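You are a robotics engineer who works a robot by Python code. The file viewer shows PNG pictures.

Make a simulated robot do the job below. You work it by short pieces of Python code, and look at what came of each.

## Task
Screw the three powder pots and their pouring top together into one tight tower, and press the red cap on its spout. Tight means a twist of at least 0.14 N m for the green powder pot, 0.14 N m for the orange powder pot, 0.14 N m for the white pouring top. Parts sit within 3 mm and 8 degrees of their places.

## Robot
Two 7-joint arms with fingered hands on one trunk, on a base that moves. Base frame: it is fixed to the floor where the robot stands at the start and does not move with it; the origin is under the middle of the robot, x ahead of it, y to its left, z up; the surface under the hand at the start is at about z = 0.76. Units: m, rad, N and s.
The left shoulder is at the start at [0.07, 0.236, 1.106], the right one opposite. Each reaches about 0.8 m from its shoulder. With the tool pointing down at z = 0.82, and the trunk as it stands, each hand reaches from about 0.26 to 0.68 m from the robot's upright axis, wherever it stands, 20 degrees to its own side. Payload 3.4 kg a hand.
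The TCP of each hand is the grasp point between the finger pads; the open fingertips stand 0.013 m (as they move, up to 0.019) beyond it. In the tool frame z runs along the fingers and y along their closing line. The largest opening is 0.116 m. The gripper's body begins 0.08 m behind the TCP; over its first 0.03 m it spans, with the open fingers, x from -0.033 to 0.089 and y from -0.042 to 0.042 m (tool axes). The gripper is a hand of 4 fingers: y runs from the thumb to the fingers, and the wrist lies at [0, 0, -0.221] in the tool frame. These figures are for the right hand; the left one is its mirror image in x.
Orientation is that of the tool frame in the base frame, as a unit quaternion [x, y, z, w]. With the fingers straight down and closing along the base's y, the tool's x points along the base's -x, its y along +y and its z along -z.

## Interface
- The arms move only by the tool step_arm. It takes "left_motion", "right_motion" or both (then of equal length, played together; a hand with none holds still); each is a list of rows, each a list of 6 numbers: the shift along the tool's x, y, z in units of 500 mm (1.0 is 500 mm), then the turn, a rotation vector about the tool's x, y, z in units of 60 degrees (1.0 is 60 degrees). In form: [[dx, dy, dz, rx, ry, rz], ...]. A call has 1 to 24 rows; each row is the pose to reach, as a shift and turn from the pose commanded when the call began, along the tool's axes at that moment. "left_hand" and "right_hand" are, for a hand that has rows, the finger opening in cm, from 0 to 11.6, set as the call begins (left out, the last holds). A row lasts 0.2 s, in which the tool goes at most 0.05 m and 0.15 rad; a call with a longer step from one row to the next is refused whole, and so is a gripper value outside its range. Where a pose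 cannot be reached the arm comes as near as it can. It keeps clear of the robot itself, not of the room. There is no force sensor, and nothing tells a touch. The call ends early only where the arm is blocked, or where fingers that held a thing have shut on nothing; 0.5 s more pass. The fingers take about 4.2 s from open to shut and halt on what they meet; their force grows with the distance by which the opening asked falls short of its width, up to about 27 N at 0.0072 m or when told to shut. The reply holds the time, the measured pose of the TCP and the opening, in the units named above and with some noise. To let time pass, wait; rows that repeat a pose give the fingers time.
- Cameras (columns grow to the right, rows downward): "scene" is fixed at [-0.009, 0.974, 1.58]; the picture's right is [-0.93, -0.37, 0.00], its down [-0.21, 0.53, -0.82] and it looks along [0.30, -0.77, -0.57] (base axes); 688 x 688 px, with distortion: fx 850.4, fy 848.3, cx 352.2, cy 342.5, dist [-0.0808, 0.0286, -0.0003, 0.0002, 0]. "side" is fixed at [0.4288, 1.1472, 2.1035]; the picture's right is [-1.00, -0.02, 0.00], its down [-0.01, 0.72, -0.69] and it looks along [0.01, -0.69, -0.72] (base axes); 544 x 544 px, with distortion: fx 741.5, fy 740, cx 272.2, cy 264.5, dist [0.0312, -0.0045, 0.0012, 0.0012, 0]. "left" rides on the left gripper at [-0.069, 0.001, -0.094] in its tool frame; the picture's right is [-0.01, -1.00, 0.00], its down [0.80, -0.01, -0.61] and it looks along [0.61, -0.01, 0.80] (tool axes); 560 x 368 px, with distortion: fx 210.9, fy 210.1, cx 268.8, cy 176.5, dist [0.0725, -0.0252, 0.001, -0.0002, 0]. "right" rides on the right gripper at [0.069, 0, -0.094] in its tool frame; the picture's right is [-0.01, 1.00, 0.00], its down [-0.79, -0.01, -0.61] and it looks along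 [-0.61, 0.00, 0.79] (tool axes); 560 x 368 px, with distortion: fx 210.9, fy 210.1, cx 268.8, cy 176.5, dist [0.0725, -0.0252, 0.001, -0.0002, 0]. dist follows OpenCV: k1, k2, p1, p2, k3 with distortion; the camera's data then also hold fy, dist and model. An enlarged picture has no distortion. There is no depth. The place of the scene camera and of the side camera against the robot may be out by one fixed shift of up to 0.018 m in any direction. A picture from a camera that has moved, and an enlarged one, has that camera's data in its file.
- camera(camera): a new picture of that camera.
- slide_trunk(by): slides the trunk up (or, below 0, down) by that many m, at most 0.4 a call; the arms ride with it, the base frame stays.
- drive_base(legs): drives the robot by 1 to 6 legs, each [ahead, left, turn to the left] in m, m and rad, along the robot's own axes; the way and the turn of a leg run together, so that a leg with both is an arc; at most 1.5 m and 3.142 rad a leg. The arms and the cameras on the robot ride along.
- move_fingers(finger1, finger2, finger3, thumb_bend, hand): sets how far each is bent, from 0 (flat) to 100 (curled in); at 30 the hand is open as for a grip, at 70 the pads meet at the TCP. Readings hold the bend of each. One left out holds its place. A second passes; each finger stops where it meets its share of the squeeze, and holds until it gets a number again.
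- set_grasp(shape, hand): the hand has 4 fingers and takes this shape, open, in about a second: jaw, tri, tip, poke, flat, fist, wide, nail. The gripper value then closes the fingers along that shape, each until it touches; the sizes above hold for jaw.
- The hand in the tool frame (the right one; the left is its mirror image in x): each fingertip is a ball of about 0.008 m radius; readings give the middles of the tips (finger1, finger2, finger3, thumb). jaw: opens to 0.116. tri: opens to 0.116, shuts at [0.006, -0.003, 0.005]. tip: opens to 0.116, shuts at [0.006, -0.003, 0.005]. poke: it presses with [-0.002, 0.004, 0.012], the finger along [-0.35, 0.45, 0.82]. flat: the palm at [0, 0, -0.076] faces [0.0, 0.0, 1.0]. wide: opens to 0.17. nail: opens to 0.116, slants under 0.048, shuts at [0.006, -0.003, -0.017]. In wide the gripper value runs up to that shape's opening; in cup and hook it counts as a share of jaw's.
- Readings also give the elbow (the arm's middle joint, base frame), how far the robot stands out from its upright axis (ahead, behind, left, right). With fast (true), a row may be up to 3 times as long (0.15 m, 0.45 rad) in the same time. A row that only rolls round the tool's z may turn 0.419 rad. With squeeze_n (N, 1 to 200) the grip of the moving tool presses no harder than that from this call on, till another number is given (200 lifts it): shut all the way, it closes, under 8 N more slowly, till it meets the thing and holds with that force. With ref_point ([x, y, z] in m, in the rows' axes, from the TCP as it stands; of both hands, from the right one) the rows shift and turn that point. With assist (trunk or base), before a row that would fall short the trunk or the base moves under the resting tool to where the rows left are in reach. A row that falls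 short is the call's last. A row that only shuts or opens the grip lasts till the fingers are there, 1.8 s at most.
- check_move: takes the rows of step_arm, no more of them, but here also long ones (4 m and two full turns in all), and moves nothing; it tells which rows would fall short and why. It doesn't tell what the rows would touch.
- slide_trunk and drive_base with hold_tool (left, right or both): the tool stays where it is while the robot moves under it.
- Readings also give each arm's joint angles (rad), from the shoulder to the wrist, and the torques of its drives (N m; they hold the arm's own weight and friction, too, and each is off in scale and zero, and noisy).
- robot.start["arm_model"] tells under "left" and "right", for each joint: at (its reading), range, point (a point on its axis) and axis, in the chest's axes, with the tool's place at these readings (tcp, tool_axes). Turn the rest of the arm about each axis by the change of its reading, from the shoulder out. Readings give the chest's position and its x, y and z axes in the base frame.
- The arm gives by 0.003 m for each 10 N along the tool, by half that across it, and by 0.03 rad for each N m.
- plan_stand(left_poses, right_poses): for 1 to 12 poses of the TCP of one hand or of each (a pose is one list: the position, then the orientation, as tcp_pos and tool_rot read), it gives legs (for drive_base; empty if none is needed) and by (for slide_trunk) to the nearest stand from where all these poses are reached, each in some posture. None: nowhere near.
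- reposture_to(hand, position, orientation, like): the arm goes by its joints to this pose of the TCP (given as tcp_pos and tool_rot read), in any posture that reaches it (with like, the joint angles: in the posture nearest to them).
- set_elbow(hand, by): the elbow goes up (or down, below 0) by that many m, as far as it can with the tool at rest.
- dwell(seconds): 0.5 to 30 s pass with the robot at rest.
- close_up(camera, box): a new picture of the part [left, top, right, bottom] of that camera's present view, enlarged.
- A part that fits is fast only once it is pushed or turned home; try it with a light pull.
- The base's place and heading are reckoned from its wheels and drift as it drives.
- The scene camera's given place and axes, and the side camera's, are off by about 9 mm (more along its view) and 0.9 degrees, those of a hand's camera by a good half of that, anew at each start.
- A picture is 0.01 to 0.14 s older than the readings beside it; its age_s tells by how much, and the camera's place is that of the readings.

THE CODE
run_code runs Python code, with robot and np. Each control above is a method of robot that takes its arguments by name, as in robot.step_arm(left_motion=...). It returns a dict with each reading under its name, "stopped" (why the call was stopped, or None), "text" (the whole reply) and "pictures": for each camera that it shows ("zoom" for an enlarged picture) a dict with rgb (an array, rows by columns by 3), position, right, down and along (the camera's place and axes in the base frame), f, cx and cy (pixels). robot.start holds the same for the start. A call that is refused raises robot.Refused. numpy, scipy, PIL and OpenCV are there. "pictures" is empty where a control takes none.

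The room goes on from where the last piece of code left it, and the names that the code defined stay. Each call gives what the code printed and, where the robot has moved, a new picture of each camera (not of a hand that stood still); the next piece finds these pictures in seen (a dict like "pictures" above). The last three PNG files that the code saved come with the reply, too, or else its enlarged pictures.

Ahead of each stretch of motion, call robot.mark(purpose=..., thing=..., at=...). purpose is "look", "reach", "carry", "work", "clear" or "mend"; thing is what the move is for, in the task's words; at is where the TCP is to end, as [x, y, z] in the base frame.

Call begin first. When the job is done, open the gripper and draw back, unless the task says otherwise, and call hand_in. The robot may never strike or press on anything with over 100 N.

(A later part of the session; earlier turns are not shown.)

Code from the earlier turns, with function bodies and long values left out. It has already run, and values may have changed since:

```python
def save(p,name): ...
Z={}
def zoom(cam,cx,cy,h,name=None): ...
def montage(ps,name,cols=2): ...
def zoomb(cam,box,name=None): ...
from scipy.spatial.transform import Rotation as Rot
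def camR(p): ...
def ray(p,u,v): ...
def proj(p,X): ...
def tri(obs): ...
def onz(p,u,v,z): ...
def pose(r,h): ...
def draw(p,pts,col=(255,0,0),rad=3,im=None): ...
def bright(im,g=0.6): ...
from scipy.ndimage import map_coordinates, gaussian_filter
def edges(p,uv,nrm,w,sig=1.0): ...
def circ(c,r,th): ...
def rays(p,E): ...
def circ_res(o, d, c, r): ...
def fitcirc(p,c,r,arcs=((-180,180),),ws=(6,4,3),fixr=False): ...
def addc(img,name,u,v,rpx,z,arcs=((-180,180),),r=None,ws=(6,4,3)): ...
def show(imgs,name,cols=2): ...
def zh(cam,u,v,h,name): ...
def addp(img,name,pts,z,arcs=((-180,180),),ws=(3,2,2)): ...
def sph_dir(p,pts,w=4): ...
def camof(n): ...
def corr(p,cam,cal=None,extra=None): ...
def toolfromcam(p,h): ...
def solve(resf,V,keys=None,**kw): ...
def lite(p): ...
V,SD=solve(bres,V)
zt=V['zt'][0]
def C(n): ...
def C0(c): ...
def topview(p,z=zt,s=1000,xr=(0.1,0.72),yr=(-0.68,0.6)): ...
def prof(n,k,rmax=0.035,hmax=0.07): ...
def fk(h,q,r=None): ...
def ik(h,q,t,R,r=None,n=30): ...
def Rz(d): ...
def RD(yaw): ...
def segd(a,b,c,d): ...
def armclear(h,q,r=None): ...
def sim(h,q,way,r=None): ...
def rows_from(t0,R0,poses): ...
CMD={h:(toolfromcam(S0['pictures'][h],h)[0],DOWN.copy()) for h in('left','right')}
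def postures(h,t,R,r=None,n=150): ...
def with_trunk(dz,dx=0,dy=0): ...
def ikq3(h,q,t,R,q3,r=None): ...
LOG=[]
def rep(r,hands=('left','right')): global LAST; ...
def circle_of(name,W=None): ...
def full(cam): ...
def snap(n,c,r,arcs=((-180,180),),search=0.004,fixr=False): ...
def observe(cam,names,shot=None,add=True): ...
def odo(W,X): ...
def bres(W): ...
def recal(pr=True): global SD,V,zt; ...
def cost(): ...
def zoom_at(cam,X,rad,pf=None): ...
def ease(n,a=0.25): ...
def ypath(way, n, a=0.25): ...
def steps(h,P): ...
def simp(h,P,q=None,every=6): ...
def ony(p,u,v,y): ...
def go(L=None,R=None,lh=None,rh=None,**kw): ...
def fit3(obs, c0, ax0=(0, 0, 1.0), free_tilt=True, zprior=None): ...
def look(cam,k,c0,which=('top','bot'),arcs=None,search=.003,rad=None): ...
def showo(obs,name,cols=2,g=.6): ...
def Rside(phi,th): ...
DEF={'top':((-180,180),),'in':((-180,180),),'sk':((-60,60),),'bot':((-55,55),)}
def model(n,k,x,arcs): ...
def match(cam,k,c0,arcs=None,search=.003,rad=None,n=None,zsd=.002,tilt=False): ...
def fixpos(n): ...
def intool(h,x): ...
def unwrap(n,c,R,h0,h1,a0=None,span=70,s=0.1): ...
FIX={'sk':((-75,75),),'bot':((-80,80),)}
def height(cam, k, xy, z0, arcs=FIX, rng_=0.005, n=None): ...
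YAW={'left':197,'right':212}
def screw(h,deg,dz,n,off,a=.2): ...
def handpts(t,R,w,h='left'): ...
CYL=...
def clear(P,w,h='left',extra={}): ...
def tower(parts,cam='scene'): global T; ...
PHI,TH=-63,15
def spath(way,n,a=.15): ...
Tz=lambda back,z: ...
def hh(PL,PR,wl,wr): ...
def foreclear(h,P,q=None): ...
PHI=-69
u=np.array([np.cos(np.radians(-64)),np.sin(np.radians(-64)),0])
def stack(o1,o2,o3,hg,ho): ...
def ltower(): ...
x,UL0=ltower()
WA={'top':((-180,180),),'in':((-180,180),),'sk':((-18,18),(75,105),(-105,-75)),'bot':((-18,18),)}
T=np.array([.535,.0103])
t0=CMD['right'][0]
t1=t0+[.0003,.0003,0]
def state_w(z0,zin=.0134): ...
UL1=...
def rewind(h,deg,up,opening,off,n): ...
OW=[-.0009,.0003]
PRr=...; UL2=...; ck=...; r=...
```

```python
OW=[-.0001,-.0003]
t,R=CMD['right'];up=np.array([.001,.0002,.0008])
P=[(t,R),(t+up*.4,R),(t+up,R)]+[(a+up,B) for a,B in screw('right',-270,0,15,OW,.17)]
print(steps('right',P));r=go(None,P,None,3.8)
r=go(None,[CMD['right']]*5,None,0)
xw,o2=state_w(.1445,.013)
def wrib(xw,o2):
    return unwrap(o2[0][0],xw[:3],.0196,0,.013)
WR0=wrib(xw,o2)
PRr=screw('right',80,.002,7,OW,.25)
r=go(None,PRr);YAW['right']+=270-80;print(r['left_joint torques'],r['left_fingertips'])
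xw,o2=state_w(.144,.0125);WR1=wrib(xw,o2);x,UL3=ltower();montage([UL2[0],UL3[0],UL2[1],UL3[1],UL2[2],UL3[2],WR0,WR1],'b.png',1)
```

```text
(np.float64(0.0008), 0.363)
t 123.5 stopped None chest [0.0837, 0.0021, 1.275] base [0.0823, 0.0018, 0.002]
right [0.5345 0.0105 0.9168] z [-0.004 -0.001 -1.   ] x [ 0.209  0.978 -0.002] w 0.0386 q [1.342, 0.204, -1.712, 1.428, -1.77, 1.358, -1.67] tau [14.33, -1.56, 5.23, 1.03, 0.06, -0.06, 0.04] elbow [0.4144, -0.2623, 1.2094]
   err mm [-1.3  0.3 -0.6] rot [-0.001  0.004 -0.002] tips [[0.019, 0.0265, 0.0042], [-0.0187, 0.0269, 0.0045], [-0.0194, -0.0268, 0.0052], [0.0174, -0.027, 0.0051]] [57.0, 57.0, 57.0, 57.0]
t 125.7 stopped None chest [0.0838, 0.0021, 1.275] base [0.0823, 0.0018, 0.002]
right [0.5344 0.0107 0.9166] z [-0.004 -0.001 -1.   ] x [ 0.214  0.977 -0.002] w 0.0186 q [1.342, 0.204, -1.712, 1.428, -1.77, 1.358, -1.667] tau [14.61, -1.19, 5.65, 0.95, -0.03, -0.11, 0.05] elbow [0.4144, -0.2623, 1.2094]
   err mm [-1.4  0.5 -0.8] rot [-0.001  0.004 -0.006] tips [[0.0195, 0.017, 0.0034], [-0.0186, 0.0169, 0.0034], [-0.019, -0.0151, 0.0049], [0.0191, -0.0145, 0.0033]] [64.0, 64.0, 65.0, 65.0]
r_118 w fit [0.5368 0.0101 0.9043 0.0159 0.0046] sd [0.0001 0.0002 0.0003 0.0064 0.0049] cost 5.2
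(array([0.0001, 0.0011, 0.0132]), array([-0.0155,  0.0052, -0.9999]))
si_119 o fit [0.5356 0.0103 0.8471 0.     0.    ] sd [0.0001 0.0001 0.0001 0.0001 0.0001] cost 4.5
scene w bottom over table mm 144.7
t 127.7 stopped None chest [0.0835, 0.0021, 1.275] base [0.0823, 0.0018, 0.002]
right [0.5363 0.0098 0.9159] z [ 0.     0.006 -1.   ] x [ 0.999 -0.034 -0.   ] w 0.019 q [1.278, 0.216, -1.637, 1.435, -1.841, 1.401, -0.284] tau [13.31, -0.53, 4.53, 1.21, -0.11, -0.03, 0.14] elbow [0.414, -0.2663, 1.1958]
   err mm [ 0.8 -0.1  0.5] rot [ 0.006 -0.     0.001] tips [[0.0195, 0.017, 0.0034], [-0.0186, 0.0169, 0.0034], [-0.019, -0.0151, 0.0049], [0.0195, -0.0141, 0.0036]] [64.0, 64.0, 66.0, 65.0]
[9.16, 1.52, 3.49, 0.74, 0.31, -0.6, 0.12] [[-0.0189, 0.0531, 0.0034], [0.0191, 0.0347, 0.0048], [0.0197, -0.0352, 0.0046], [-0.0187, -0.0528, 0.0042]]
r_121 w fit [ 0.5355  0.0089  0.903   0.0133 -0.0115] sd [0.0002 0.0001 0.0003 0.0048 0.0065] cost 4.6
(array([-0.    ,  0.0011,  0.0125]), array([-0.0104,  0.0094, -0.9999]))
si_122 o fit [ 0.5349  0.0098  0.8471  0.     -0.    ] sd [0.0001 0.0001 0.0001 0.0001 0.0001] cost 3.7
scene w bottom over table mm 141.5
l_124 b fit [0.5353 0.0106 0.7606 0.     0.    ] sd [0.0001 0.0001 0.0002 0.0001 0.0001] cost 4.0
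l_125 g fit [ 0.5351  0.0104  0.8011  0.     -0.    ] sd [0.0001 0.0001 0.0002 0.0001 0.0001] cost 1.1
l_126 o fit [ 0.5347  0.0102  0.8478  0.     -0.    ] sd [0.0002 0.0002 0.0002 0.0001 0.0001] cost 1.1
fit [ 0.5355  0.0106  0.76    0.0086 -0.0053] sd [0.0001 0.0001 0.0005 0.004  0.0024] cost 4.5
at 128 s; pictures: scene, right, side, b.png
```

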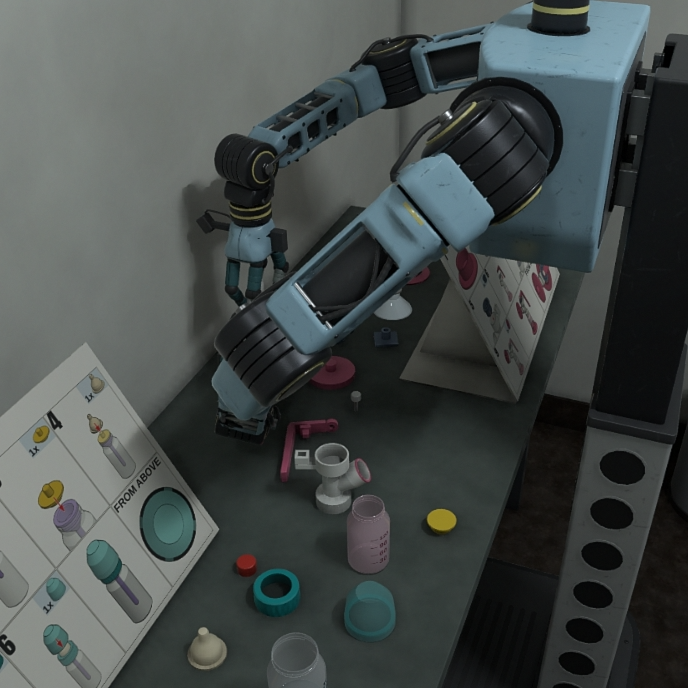

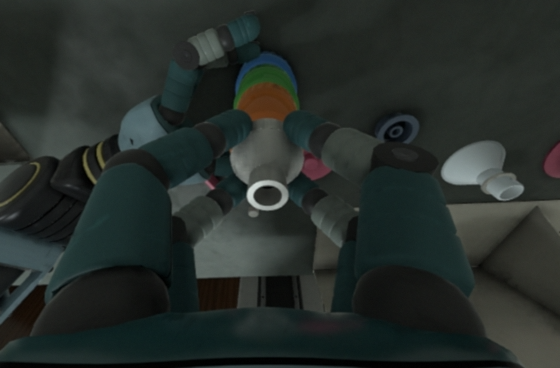

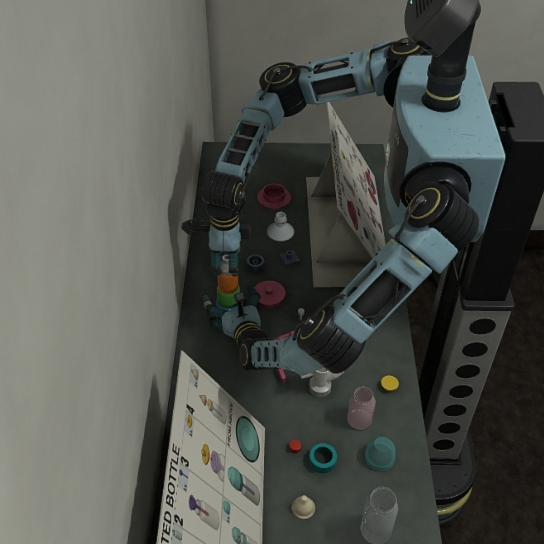

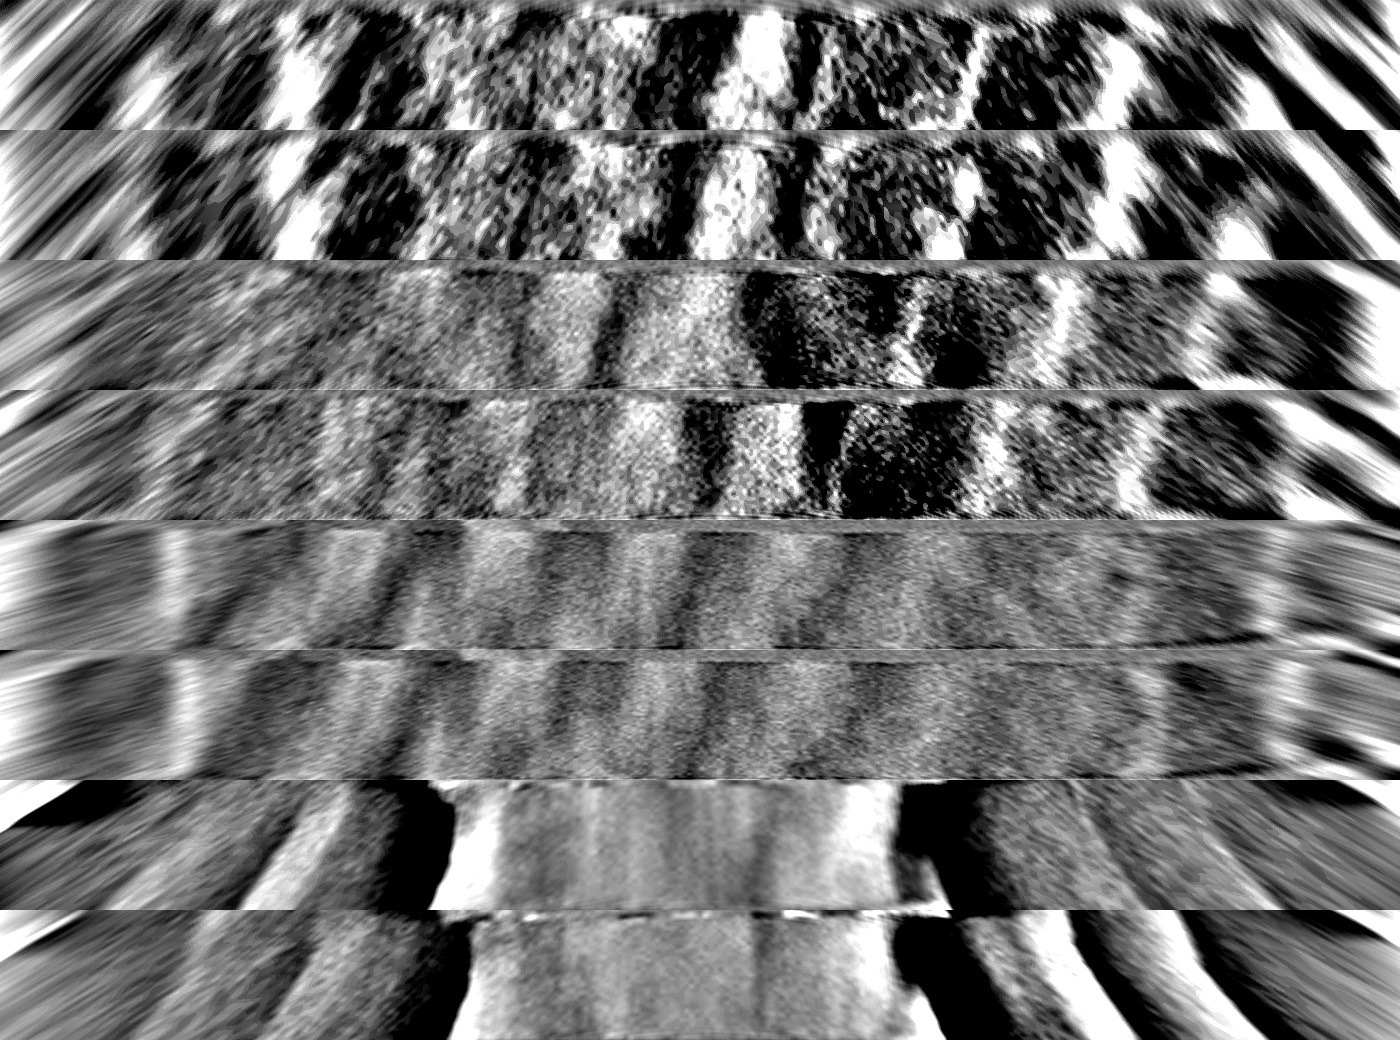

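```python
OW=[0,.0008]
PRr=screw('right',46,.0006,6,OW,.3)
r=go(None,PRr);YAW['right']-=46;print(r['left_joint torques'],r['left_fingertips'])
xw,o2=state_w(.144,.0125);WR2=wrib(xw,o2);x,UL4=ltower();montage([UL3[0],UL4[0],UL3[1],UL4[1],UL3[2],UL4[2],WR1,WR2],'b.png',1)
print([l['right_joint torques'][6] for l in LOG])
```

```text
t 129.5 stopped None chest [0.0832, 0.0007, 1.2769] base [0.0823, 0.0018, 0.002]
right [0.5373 0.0106 0.9167] z [-0.004 -0.005 -1.   ] x [ 0.672 -0.74   0.001] w 0.0187 q [1.211, 0.208, -1.557, 1.415, -1.908, 1.461, 0.487] tau [13.09, -1.43, 4.54, 1.13, -0.12, 0.1, 0.33] elbow [0.408, -0.2653, 1.1805]
   err mm [1.2 1.  1.9] rot [-0.005  0.004  0.004] tips [[0.02, 0.0158, 0.0044], [-0.0186, 0.0169, 0.0034], [-0.0187, -0.015, 0.0032], [0.0195, -0.0141, 0.0036]] [65.0, 64.0, 66.0, 65.0]
[9.37, 2.08, 3.42, 0.71, 0.42, -0.67, 0.12] [[-0.0189, 0.0531, 0.0034], [0.0182, 0.0355, 0.0058], [0.0197, -0.0352, 0.0046], [-0.0187, -0.0528, 0.0042]]
r_127 w fit [ 0.5351  0.0092  0.9026  0.01   -0.0073] sd [0.0002 0.0003 0.0003 0.0083 0.0074] cost 3.0
(array([-0.0004,  0.0009,  0.0123]), array([ 0.0017,  0.0181, -0.9998]))
si_128 o fit [ 0.5352  0.0101  0.8471  0.     -0.    ] sd [0.0001 0.0001 0.0001 0.0001 0.0001] cost 4.6
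scene w bottom over table mm 143.6
l_130 b fit [0.5358 0.0108 0.7606 0.     0.    ] sd [0.0001 0.0001 0.0002 0.0001 0.0001] cost 4.3
l_131 g fit [ 0.5356  0.0107  0.8011  0.     -0.    ] sd [0.0001 0.0001 0.0002 0.0001 0.0001] cost 1.2
l_132 o fit [ 0.5351  0.0109  0.8478 -0.     -0.    ] sd [0.0002 0.0002 0.0002 0.0001 0.0001] cost 1.5
fit [ 0.536   0.0106  0.7597  0.0051 -0.0055] sd [0.0001 0.0001 0.0005 0.0039 0.0024] cost 7.2
[0.03, 0.0, 0.09, 0.02, 0.04, 0.01, 0.04, 0.09, 0.07, 0.04, 0.04, 0.05, 0.06, 0.02, 0.04, 0.05, 0.06, 0.04, 0.05, 0.04, 0.07, 0.05, 0.02, 0.09, 0.06, 0.05, 0.05, 0.0, 0.11, 0.02, 0.02, 0.11, 0.04, 0.05, 0.14, 0.33]
at 129 s; pictures: scene, right, side, b.png
```

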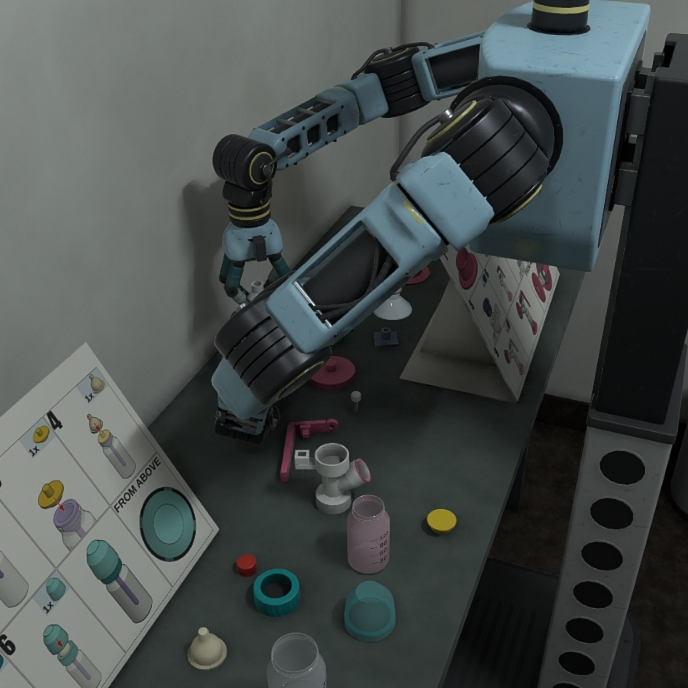

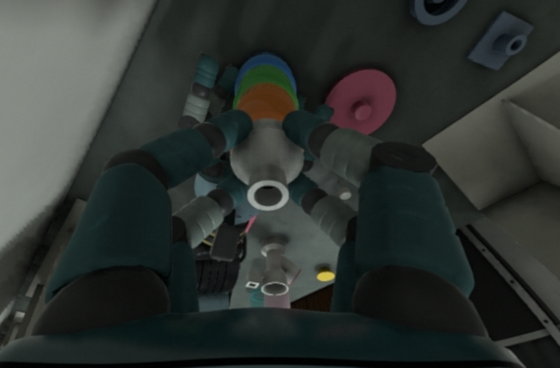

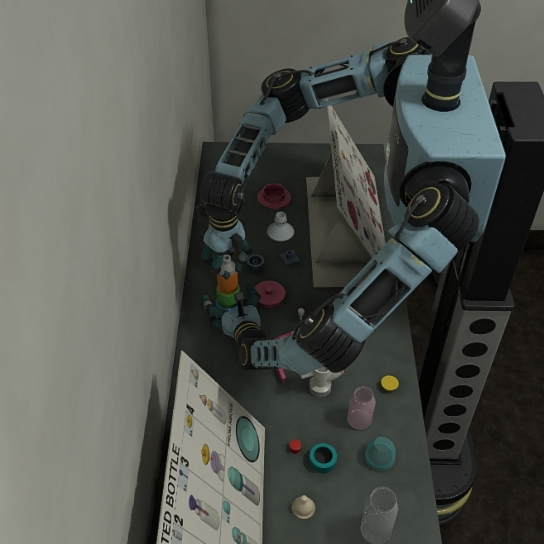

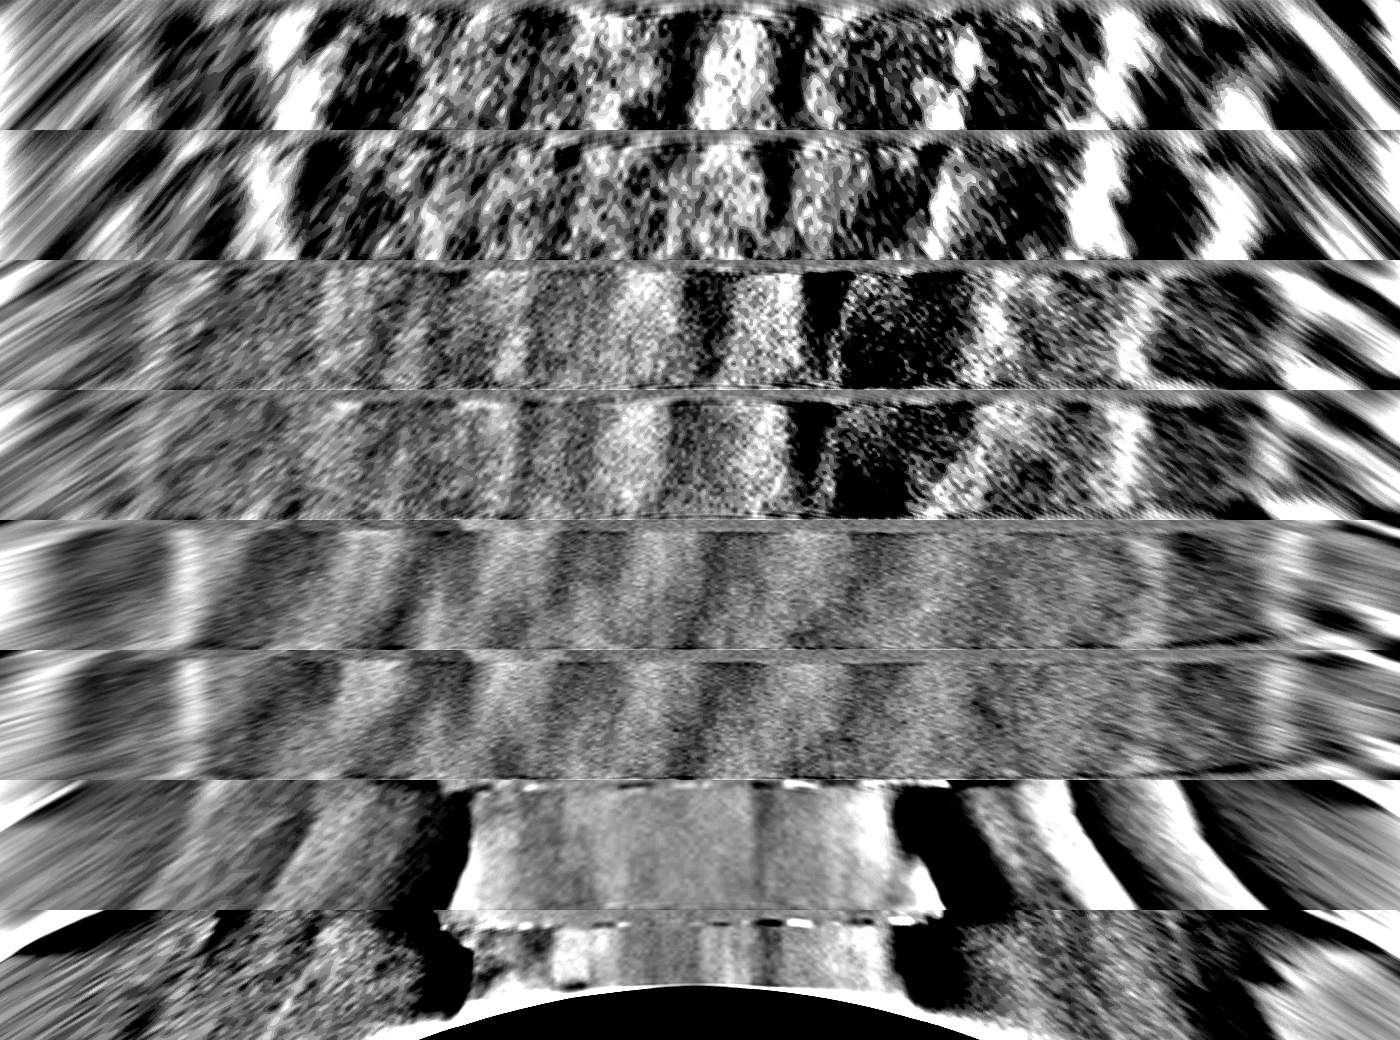

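```python
PRr=screw('right',11,0,3,OW,.3)
r=go(None,PRr);YAW['right']-=11;print(r['left_joint torques'],r['left_fingertips'])
x,UL5=ltower();montage([UL4[0],UL5[0],UL4[1],UL5[1],UL4[2],UL5[2]],'b.png',1)
def shift(A,B):
    a=A[20:115,:,0].astype(float)-128;b_=B[20:115,:,0].astype(float)-128;a=gaussian_filter(a,4);b_=gaussian_filter(b_,4)
    s=np.arange(-120,30);return s[np.argmax([(a[:,250:1200]*b_[:,250+k:1200+k]).sum() for k in s])]/10
for A,B in((UL2,UL3),(UL3,UL4),(UL4,UL5)): print([shift(a,c) for a,c in zip(A,B)])
montage([bright(Z[zoom_at('side',[*T,.88],.05)]['rgb'])],'a.png',1)
```

```text
t 130.5 stopped None chest [0.0832, 0.0007, 1.2769] base [0.0823, 0.0018, 0.002]
right [0.5373 0.0103 0.9165] z [-0.005  0.003 -1.   ] x [ 0.522 -0.853 -0.005] w 0.0187 q [1.199, 0.211, -1.541, 1.419, -1.922, 1.468, 0.672] tau [12.89, -1.47, 4.74, 1.29, -0.11, 0.0, 0.32] elbow [0.4076, -0.2651, 1.1791]
   err mm [1.1 0.8 1.7] rot [0.003 0.005 0.009] tips [[0.02, 0.0158, 0.0044], [-0.0186, 0.0169, 0.0034], [-0.0187, -0.015, 0.0032], [0.0195, -0.0141, 0.0036]] [65.0, 64.0, 66.0, 65.0]
[9.27, 1.97, 4.04, 0.76, 0.44, -0.74, 0.12] [[-0.0189, 0.0531, 0.0034], [0.0182, 0.0355, 0.0058], [0.0197, -0.0352, 0.0046], [-0.0187, -0.0528, 0.0042]]
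l_133 b fit [0.5361 0.0103 0.7605 0.     0.    ] sd [0.0001 0.0001 0.0002 0.0001 0.0001] cost 4.0
l_134 g fit [ 0.5357  0.0102  0.801   0.     -0.    ] sd [0.0001 0.0001 0.0002 0.0001 0.0001] cost 1.2
l_135 o fit [ 0.5352  0.0104  0.8478 -0.     -0.    ] sd [0.0002 0.0002 0.0002 0.0001 0.0001] cost 1.8
fit [ 0.5363  0.0101  0.7595  0.0055 -0.0067] sd [0.0001 0.0001 0.0006 0.004  0.0024] cost 5.6
[np.float64(-0.9), np.float64(-6.4), np.float64(1.6)]
[np.float64(-1.7), np.float64(-1.2), np.float64(-0.3)]
[np.float64(-1.0), np.float64(-3.6), np.float64(-7.1)]
at 131 s; pictures: scene, right, side, b.png, a.png
```

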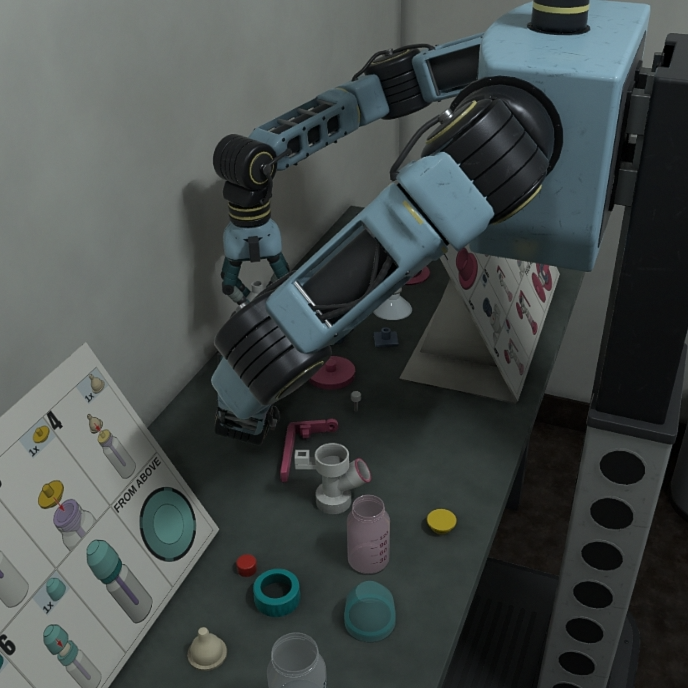

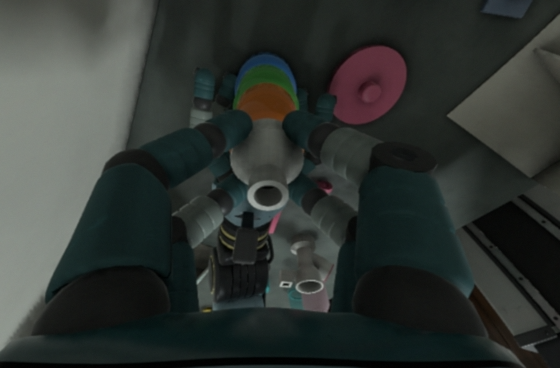

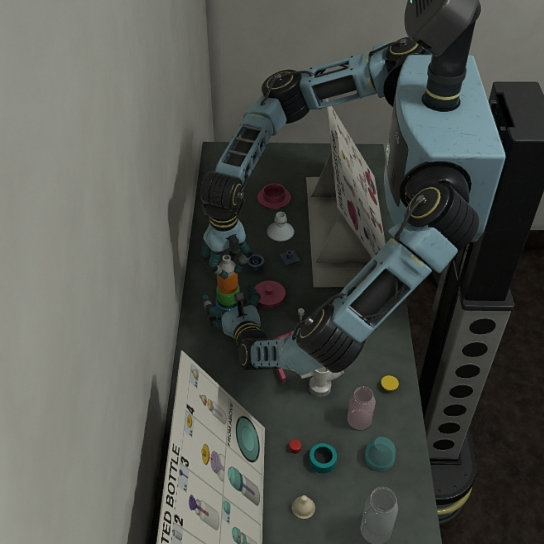

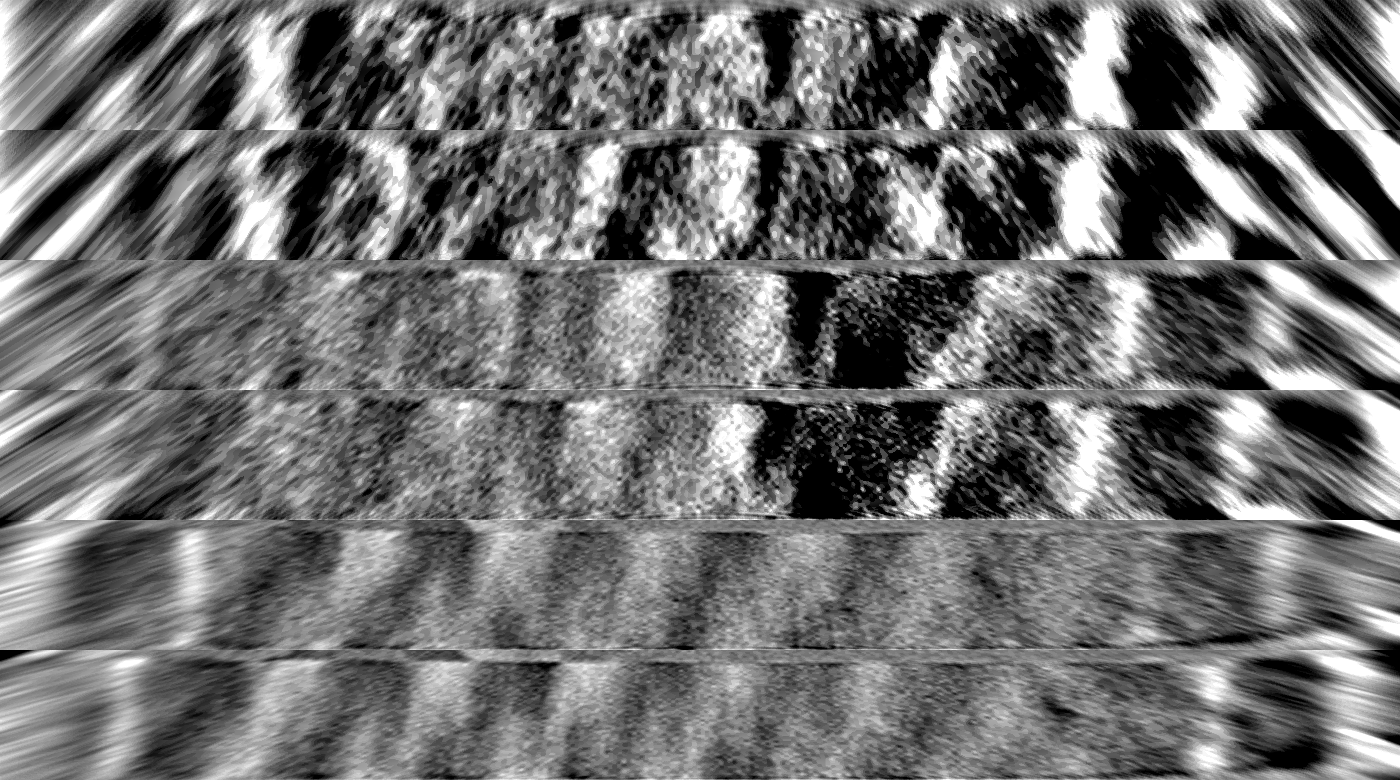

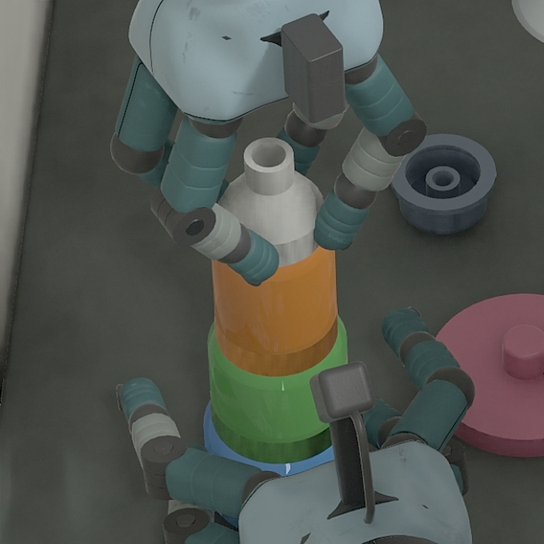

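```python
T=np.array([.536,.0102]);print(YAW['right'],Rot.from_matrix(RD(YAW['right']).T@CMD['right'][1]).magnitude())
r0=CMD['right'][0];yr=YAW['right'];t0=CMD['left'][0]
PRr=ypath([(0,*r0,yr),(.3,r0[0]-.001,r0[1]-.004,.972,yr),(1,.5,-.22,1.0,yr)],14,.25)
Tz=lambda back,z:np.r_[T,z]-u*back
PL=[CMD['left']]*3+spath([(0,*t0,PHI,TH),(.2,*Tz(.03,.822),-65,23),(.48,*Tz(.06,.865),-61,43),(1,.462,.165,.905,-48,90)],15,.2)
EX={'blue':(*T,.03,.797),'green':(*T,.0265,.843),'orange':(*T,.023,.905),'white':(*T,.02,.943),'lever':(.437,.115,.01,.78)}
print(steps('left',PL),steps('right',PRr),clear(PL,.09,extra=EX),foreclear('left',PL),hh(PL,PRr+[PRr[-1]]*4,.09,.05));simp('left',PL,every=2);simp('right',PRr)
ck=robot.check_move(left_motion=rows_from(*CMD['left'],PL))['text'];print(ck[:200])
```

```text
121 4.862470884900097e-16
(np.float64(0.0196), 0.135) (np.float64(0.0407), 0.0) {'pump': 0.057, 'bracket': 0.035, 'bottle': 0.136, 'teal': 0.166, 'disc': 0.011, 'knob': 0.036, 'stem': 0.07, 'dia': 0.099, 'blue': 0.014, 'green': 0.017, 'orange': 0.02, 'white': 0.023, 'lever': 0.024, 'wall': 0.053, 'table': 0.012, 'posterL': 0.071} {'pump': 0.058, 'bracket': 0.036, 'bottle': 0.11, 'posterL': 0.072} [0.035 0.038 0.045 0.056 0.063 0.069 0.078 0.09  0.107 0.131 0.162 0.194 0.217 0.231 0.235 0.242 0.248 0.251]
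1 [0.536 0.01  0.802] [ 0.81  0.51 -1.89  1.12 -2.49 -0.63 -1.27] 0.0 [0.326 0.347 1.097] 0.356
3 [0.534 0.013 0.804] [ 0.81  0.54 -1.88  1.16 -2.48 -0.6  -1.29] 0.0 [0.325 0.353 1.099] 0.356
5 [0.526 0.03  0.816] [ 0.83  0.67 -1.84  1.37 -2.44 -0.43 -1.36] 0.0 [0.315 0.386 1.114] 0.351
7 [0.518 0.047 0.837] [ 0.86  0.82 -1.77  1.64 -2.38 -0.12 -1.42] 0.0 [0.302 0.418 1.137] 0.33
9 [0.511 0.062 0.863] [ 0.89  0.92 -1.67  1.87 -2.34  0.28 -1.4 ] 0.0 [0.295 0.437 1.156] 0.309
11 [0.5   0.084 0.879] [ 0.98  0.95 -1.65  2.01 -2.29  0.62 -1.33] 0.0 [0.3   0.443 1.174] 0.299
13 [0.486 0.113 0.893] [ 1.09  0.94 -1.64  2.07 -2.17  0.95 -1.27] 0.0 [0.311 0.442 1.189] 0.297
15 [0.47  0.148 0.903] [ 1.17  0.9  -1.65  2.06 -2.03  1.24 -1.22] 0.0 [0.325 0.434 1.2  ] 0.302
17 [0.462 0.165 0.905] [ 1.19  0.88 -1.65  2.03 -1.96  1.35 -1.21] 0.0 [0.331 0.43  1.202] 0.305
5 [ 0.534 -0.003  0.98 ] [ 1.29  0.28 -1.47  1.54 -1.84  1.58  0.71] 0.0 [ 0.411 -0.283  1.204] 0.202
11 [ 0.506 -0.184  1.   ] [ 1.27  0.92 -1.4   1.99 -1.77  1.58  0.52] 0.0 [ 0.333 -0.435  1.225] 0.2
13 [ 0.5  -0.22  1.  ] [ 1.26  1.04 -1.39  2.03 -1.76  1.56  0.44] 0.0 [ 0.308 -0.456  1.231] 0.204
every row is in reach
left fingertips at the last pose, as now bent (base frame): [[0.514, 0.186, 0.901], [0.476, 0.203, 0.9], [0.423, 0.156, 0.9], [0.435, 0.115, 0.901]]
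at 131 s; pictures: scene, side
```

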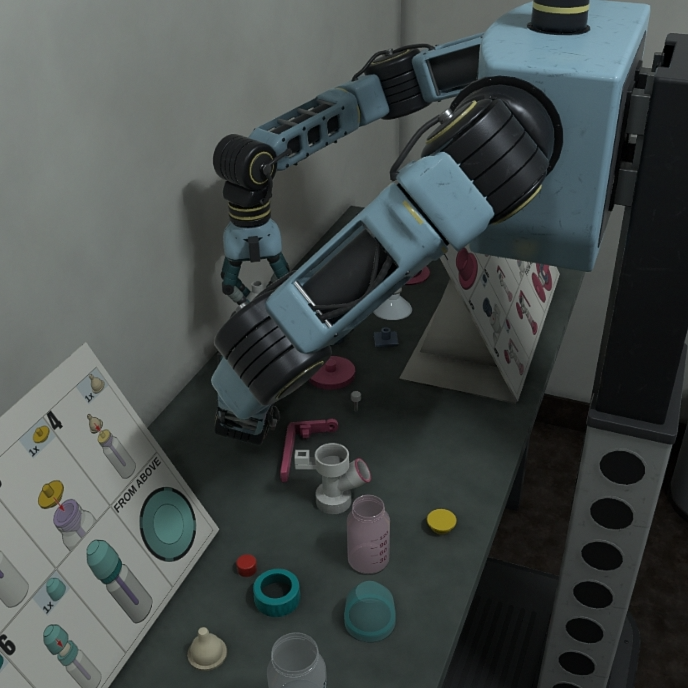

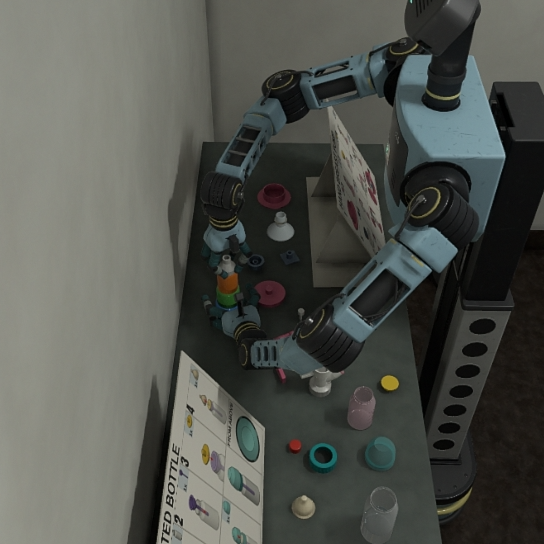

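```python
PRr=ypath([(0,*r0,yr),(.3,r0[0]-.001,r0[1]-.004,.972,yr-6),(1,.52,-.20,1.0,90)],15,.25)
robot.mark(purpose='clear',thing='white pouring top',at=[.52,-.20,1.0])
r=go([CMD['left']],[CMD['right']],9.6,4.6)
tips=np.array(r['left_fingertips'])
if np.abs(tips[:,1]).min()>.046 and r['right_gripper_width']>.038:
    robot.mark(purpose='reach',thing='red cap',at=[*map(float,V['r']),0.775])
    r=go(PL,PRr,None,8.0)
    r=robot.set_grasp(shape='tri',hand='left');rep(r,['left']);print(r['left_fingertips'],r['left_bend'])
    xb,o1=match('side','b',[*T,zt],FIX,zsd=.0001,search=.003,rad=.06)
    for k,z,A in(('g',.0405,FIX),('o',.087,FIX),('w',.143,{**DEF,**FIX})): height('side',k,xb[:2],zt+z,A,.003)
    montage([bright(Z[zoom_at(c,[*T,.85],.1)]['rgb']) for c in('side','right')],'a.png')
```

```text
t 131.8 stopped None chest [0.0832, 0.0007, 1.2769] base [0.0823, 0.0018, 0.002]
left [0.5353 0.0109 0.8037] z [ 0.346 -0.901 -0.263] x [-0.1    0.244 -0.965] w 0.0953 q [0.81, 0.525, -1.881, 1.143, -2.487, -0.613, -1.283] tau [9.42, 1.47, 3.75, 0.66, 0.27, -0.78, 0.02] elbow [0.3274, 0.3479, 1.0965]
right [0.5369 0.0097 0.9148] z [-0.001 -0.002 -1.   ] x [ 0.516 -0.856  0.001] w 0.0468 q [1.197, 0.211, -1.541, 1.419, -1.923, 1.468, 0.679] tau [13.87, -1.61, 4.84, 1.66, -0.04, -0.09, 0.06] elbow [0.4076, -0.2651, 1.1791]
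   err mm [-0.3  0.7  1.3] rot [0.002 0.007 0.002] tips [[-0.0191, 0.0559, 0.0052], [0.0191, 0.056, 0.0044], [0.0197, -0.0562, 0.0048], [-0.0184, -0.0564, 0.0042]] [37.0, 37.0, 37.0, 38.0]
   err mm [ 0.7  0.2 -0. ] rot [-0.002  0.001  0.001] tips [[0.0186, 0.0327, 0.004], [-0.0187, 0.0307, 0.0051], [-0.0193, -0.0305, 0.0047], [0.0192, -0.0311, 0.0057]] [54.0, 54.0, 54.0, 54.0]
t 136.6 stopped None chest [0.0833, 0.0006, 1.277] base [0.0823, 0.0018, 0.002]
left [0.4606 0.1652 0.9055] z [ 0.003  0.001 -1.   ] x [-0.668  0.744 -0.001] w 0.0954 q [1.173, 0.888, -1.63, 2.047, -1.972, 1.367, -1.201] tau [8.65, 2.29, 5.29, 1.6, 0.07, -0.11, -0.02] elbow [0.3285, 0.4297, 1.1993]
right [ 0.5205 -0.2004  1.0007] z [-0.001  0.001 -1.   ] x [ 0.003 -1.    -0.001] w 0.0802 q [1.227, 0.934, -1.342, 1.95, -1.778, 1.595, 0.988] tau [11.11, 0.58, 5.01, 1.13, -0.11, -0.17, 0.08] elbow [0.3287, -0.4405, 1.2199]
   err mm [-1.4  0.2  0.5] rot [ 0.001 -0.003 -0.001] tips [[-0.0191, 0.0559, 0.0052], [0.0191, 0.056, 0.0044], [0.0197, -0.0562, 0.0048], [-0.0184, -0.0564, 0.0042]] [37.0, 37.0, 37.0, 38.0]
   err mm [ 0.5 -0.4  0.7] rot [0.001 0.001 0.003] tips [[0.0183, 0.0468, 0.0053], [-0.0195, 0.0483, 0.0051], [-0.0194, -0.0485, 0.0046], [0.0186, -0.0474, 0.0052]] [43.0, 43.0, 43.0, 42.0]
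t 137.5 stopped None chest [0.0833, 0.0006, 1.277] base [0.0823, 0.0018, 0.002]
left [0.4604 0.1657 0.9051] z [ 0.003  0.001 -1.   ] x [-0.668  0.744 -0.001] w 0.1156 q [1.171, 0.89, -1.63, 2.047, -1.974, 1.365, -1.201] tau [9.1, 1.82, 5.4, 1.06, 0.13, -0.01, 0.01] elbow [0.3285, 0.4297, 1.1993]
[[-0.0195, 0.0661, 0.0045], [0.0187, 0.0655, 0.0045], [0.0186, -0.0659, 0.0049], [-0.0185, -0.067, 0.0032]] [30.0, 30.0, 30.0, 30.0]
si_137 b fit [ 0.536   0.0094  0.7598 -0.      0.    ] sd [0.0001 0.0001 0.0001 0.0001 0.0001] cost 6.4
side g bottom over table mm 40.3
side o bottom over table mm 86.4
side w bottom over table mm 142.5
at 138 s; pictures: scene, right, left, side, a.png
```

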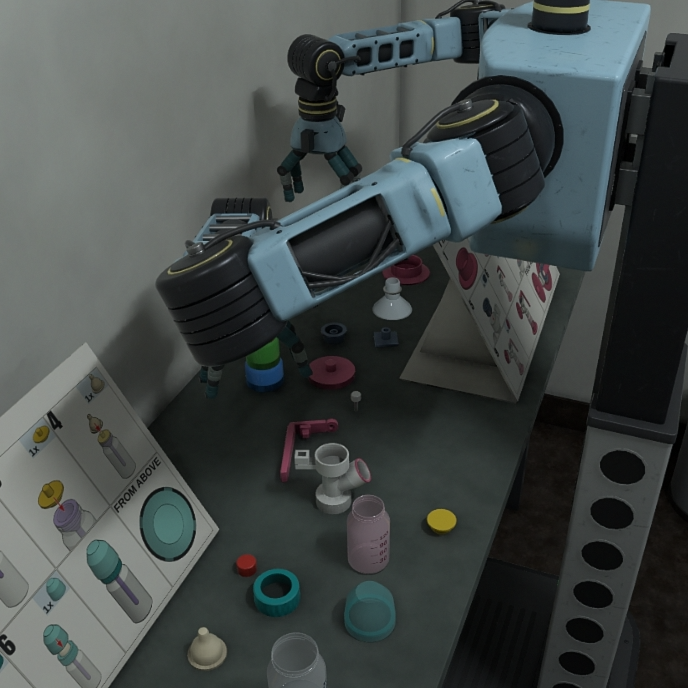

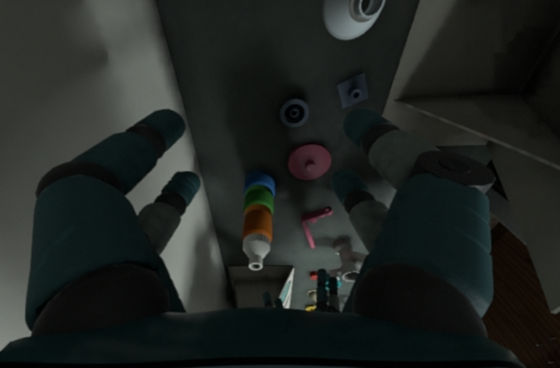

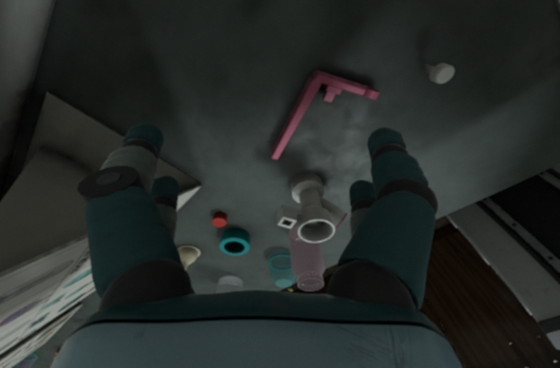

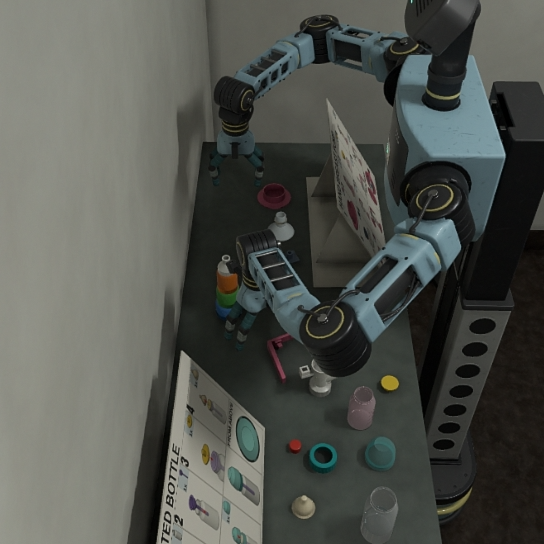

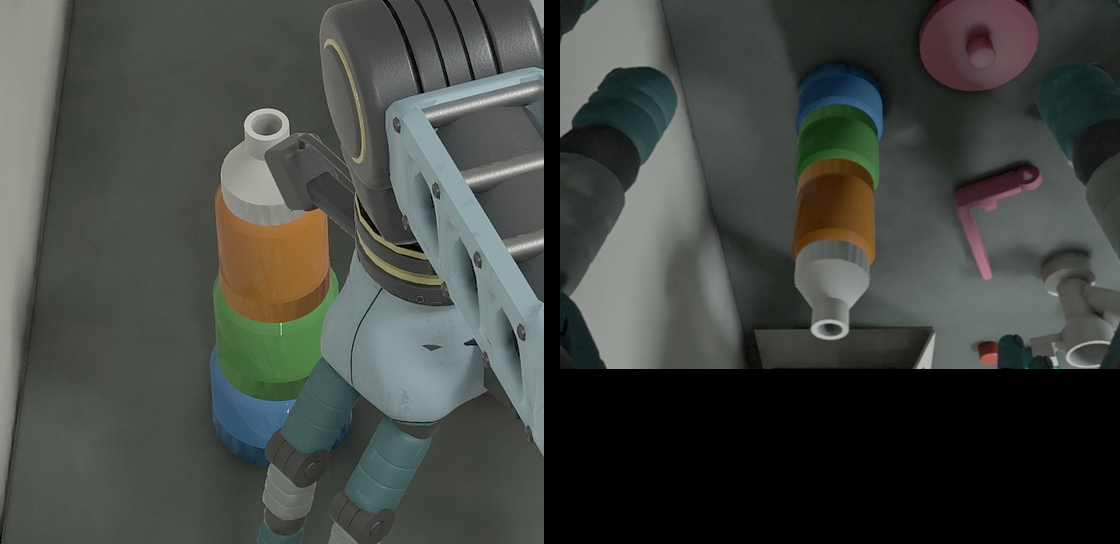

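```python
T=np.array([.536,.0094]);rc=V['r'];t0=CMD['left'][0]
CYL['nipple']=(.37,.487,.024,.80)
tg=np.r_[rc,0]-RD(-28)@[-.006,-.003,0]+[0,0,.815]
PL=ypath([(0,*t0,-48),(.5,.41,.30,.89,-37),(.82,tg[0]+.003,tg[1]-.006,.852,-30),(1,*tg,-28)],14,.25)
print(steps('left',PL),clear(PL,.116),clear(PL,.045))
r=go(PL,None,4.6)
montage([bright(Z[zoom_at(c,[*rc,.81],.08)]['rgb']) for c in('scene','side')],'a.png')
```

```text
(np.float64(0.0276), 0.038) {'pump': 0.036, 'bracket': 0.027, 'bottle': 0.051, 'teal': 0.041, 'disc': 0.166, 'knob': 0.175, 'stem': 0.123, 'dia': 0.256, 'nipple': 0.018, 'wall': 0.117, 'table': 0.041, 'posterL': 0.029} {'pump': 0.056, 'bracket': 0.041, 'bottle': 0.055, 'teal': 0.021, 'disc': 0.182, 'knob': 0.194, 'stem': 0.149, 'dia': 0.274, 'nipple': 0.04, 'wall': 0.117, 'table': 0.041, 'posterL': 0.047}
t 141.4 stopped None chest [0.0829, 0.0002, 1.2767] base [0.0823, 0.0018, 0.002]
left [0.3778 0.3765 0.8146] z [ 0.002 -0.    -1.   ] x [-0.882  0.471 -0.002] w 0.0451 q [0.909, 1.478, -1.735, 2.016, -2.07, 0.878, -1.335] tau [5.13, 5.04, 4.35, 1.1, 0.03, 0.03, 0.04] elbow [0.1897, 0.5043, 1.2416]
   err mm [-0.1  0.7 -0.4] rot [-0.    -0.002 -0.002] tips [[-0.0196, 0.0312, 0.0051], [0.0185, 0.0311, 0.0045], [0.0185, -0.032, 0.0043], [-0.0185, -0.0312, 0.0052]] [54.0, 54.0, 54.0, 54.0]
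at 141 s; pictures: scene, left, side, a.png
```

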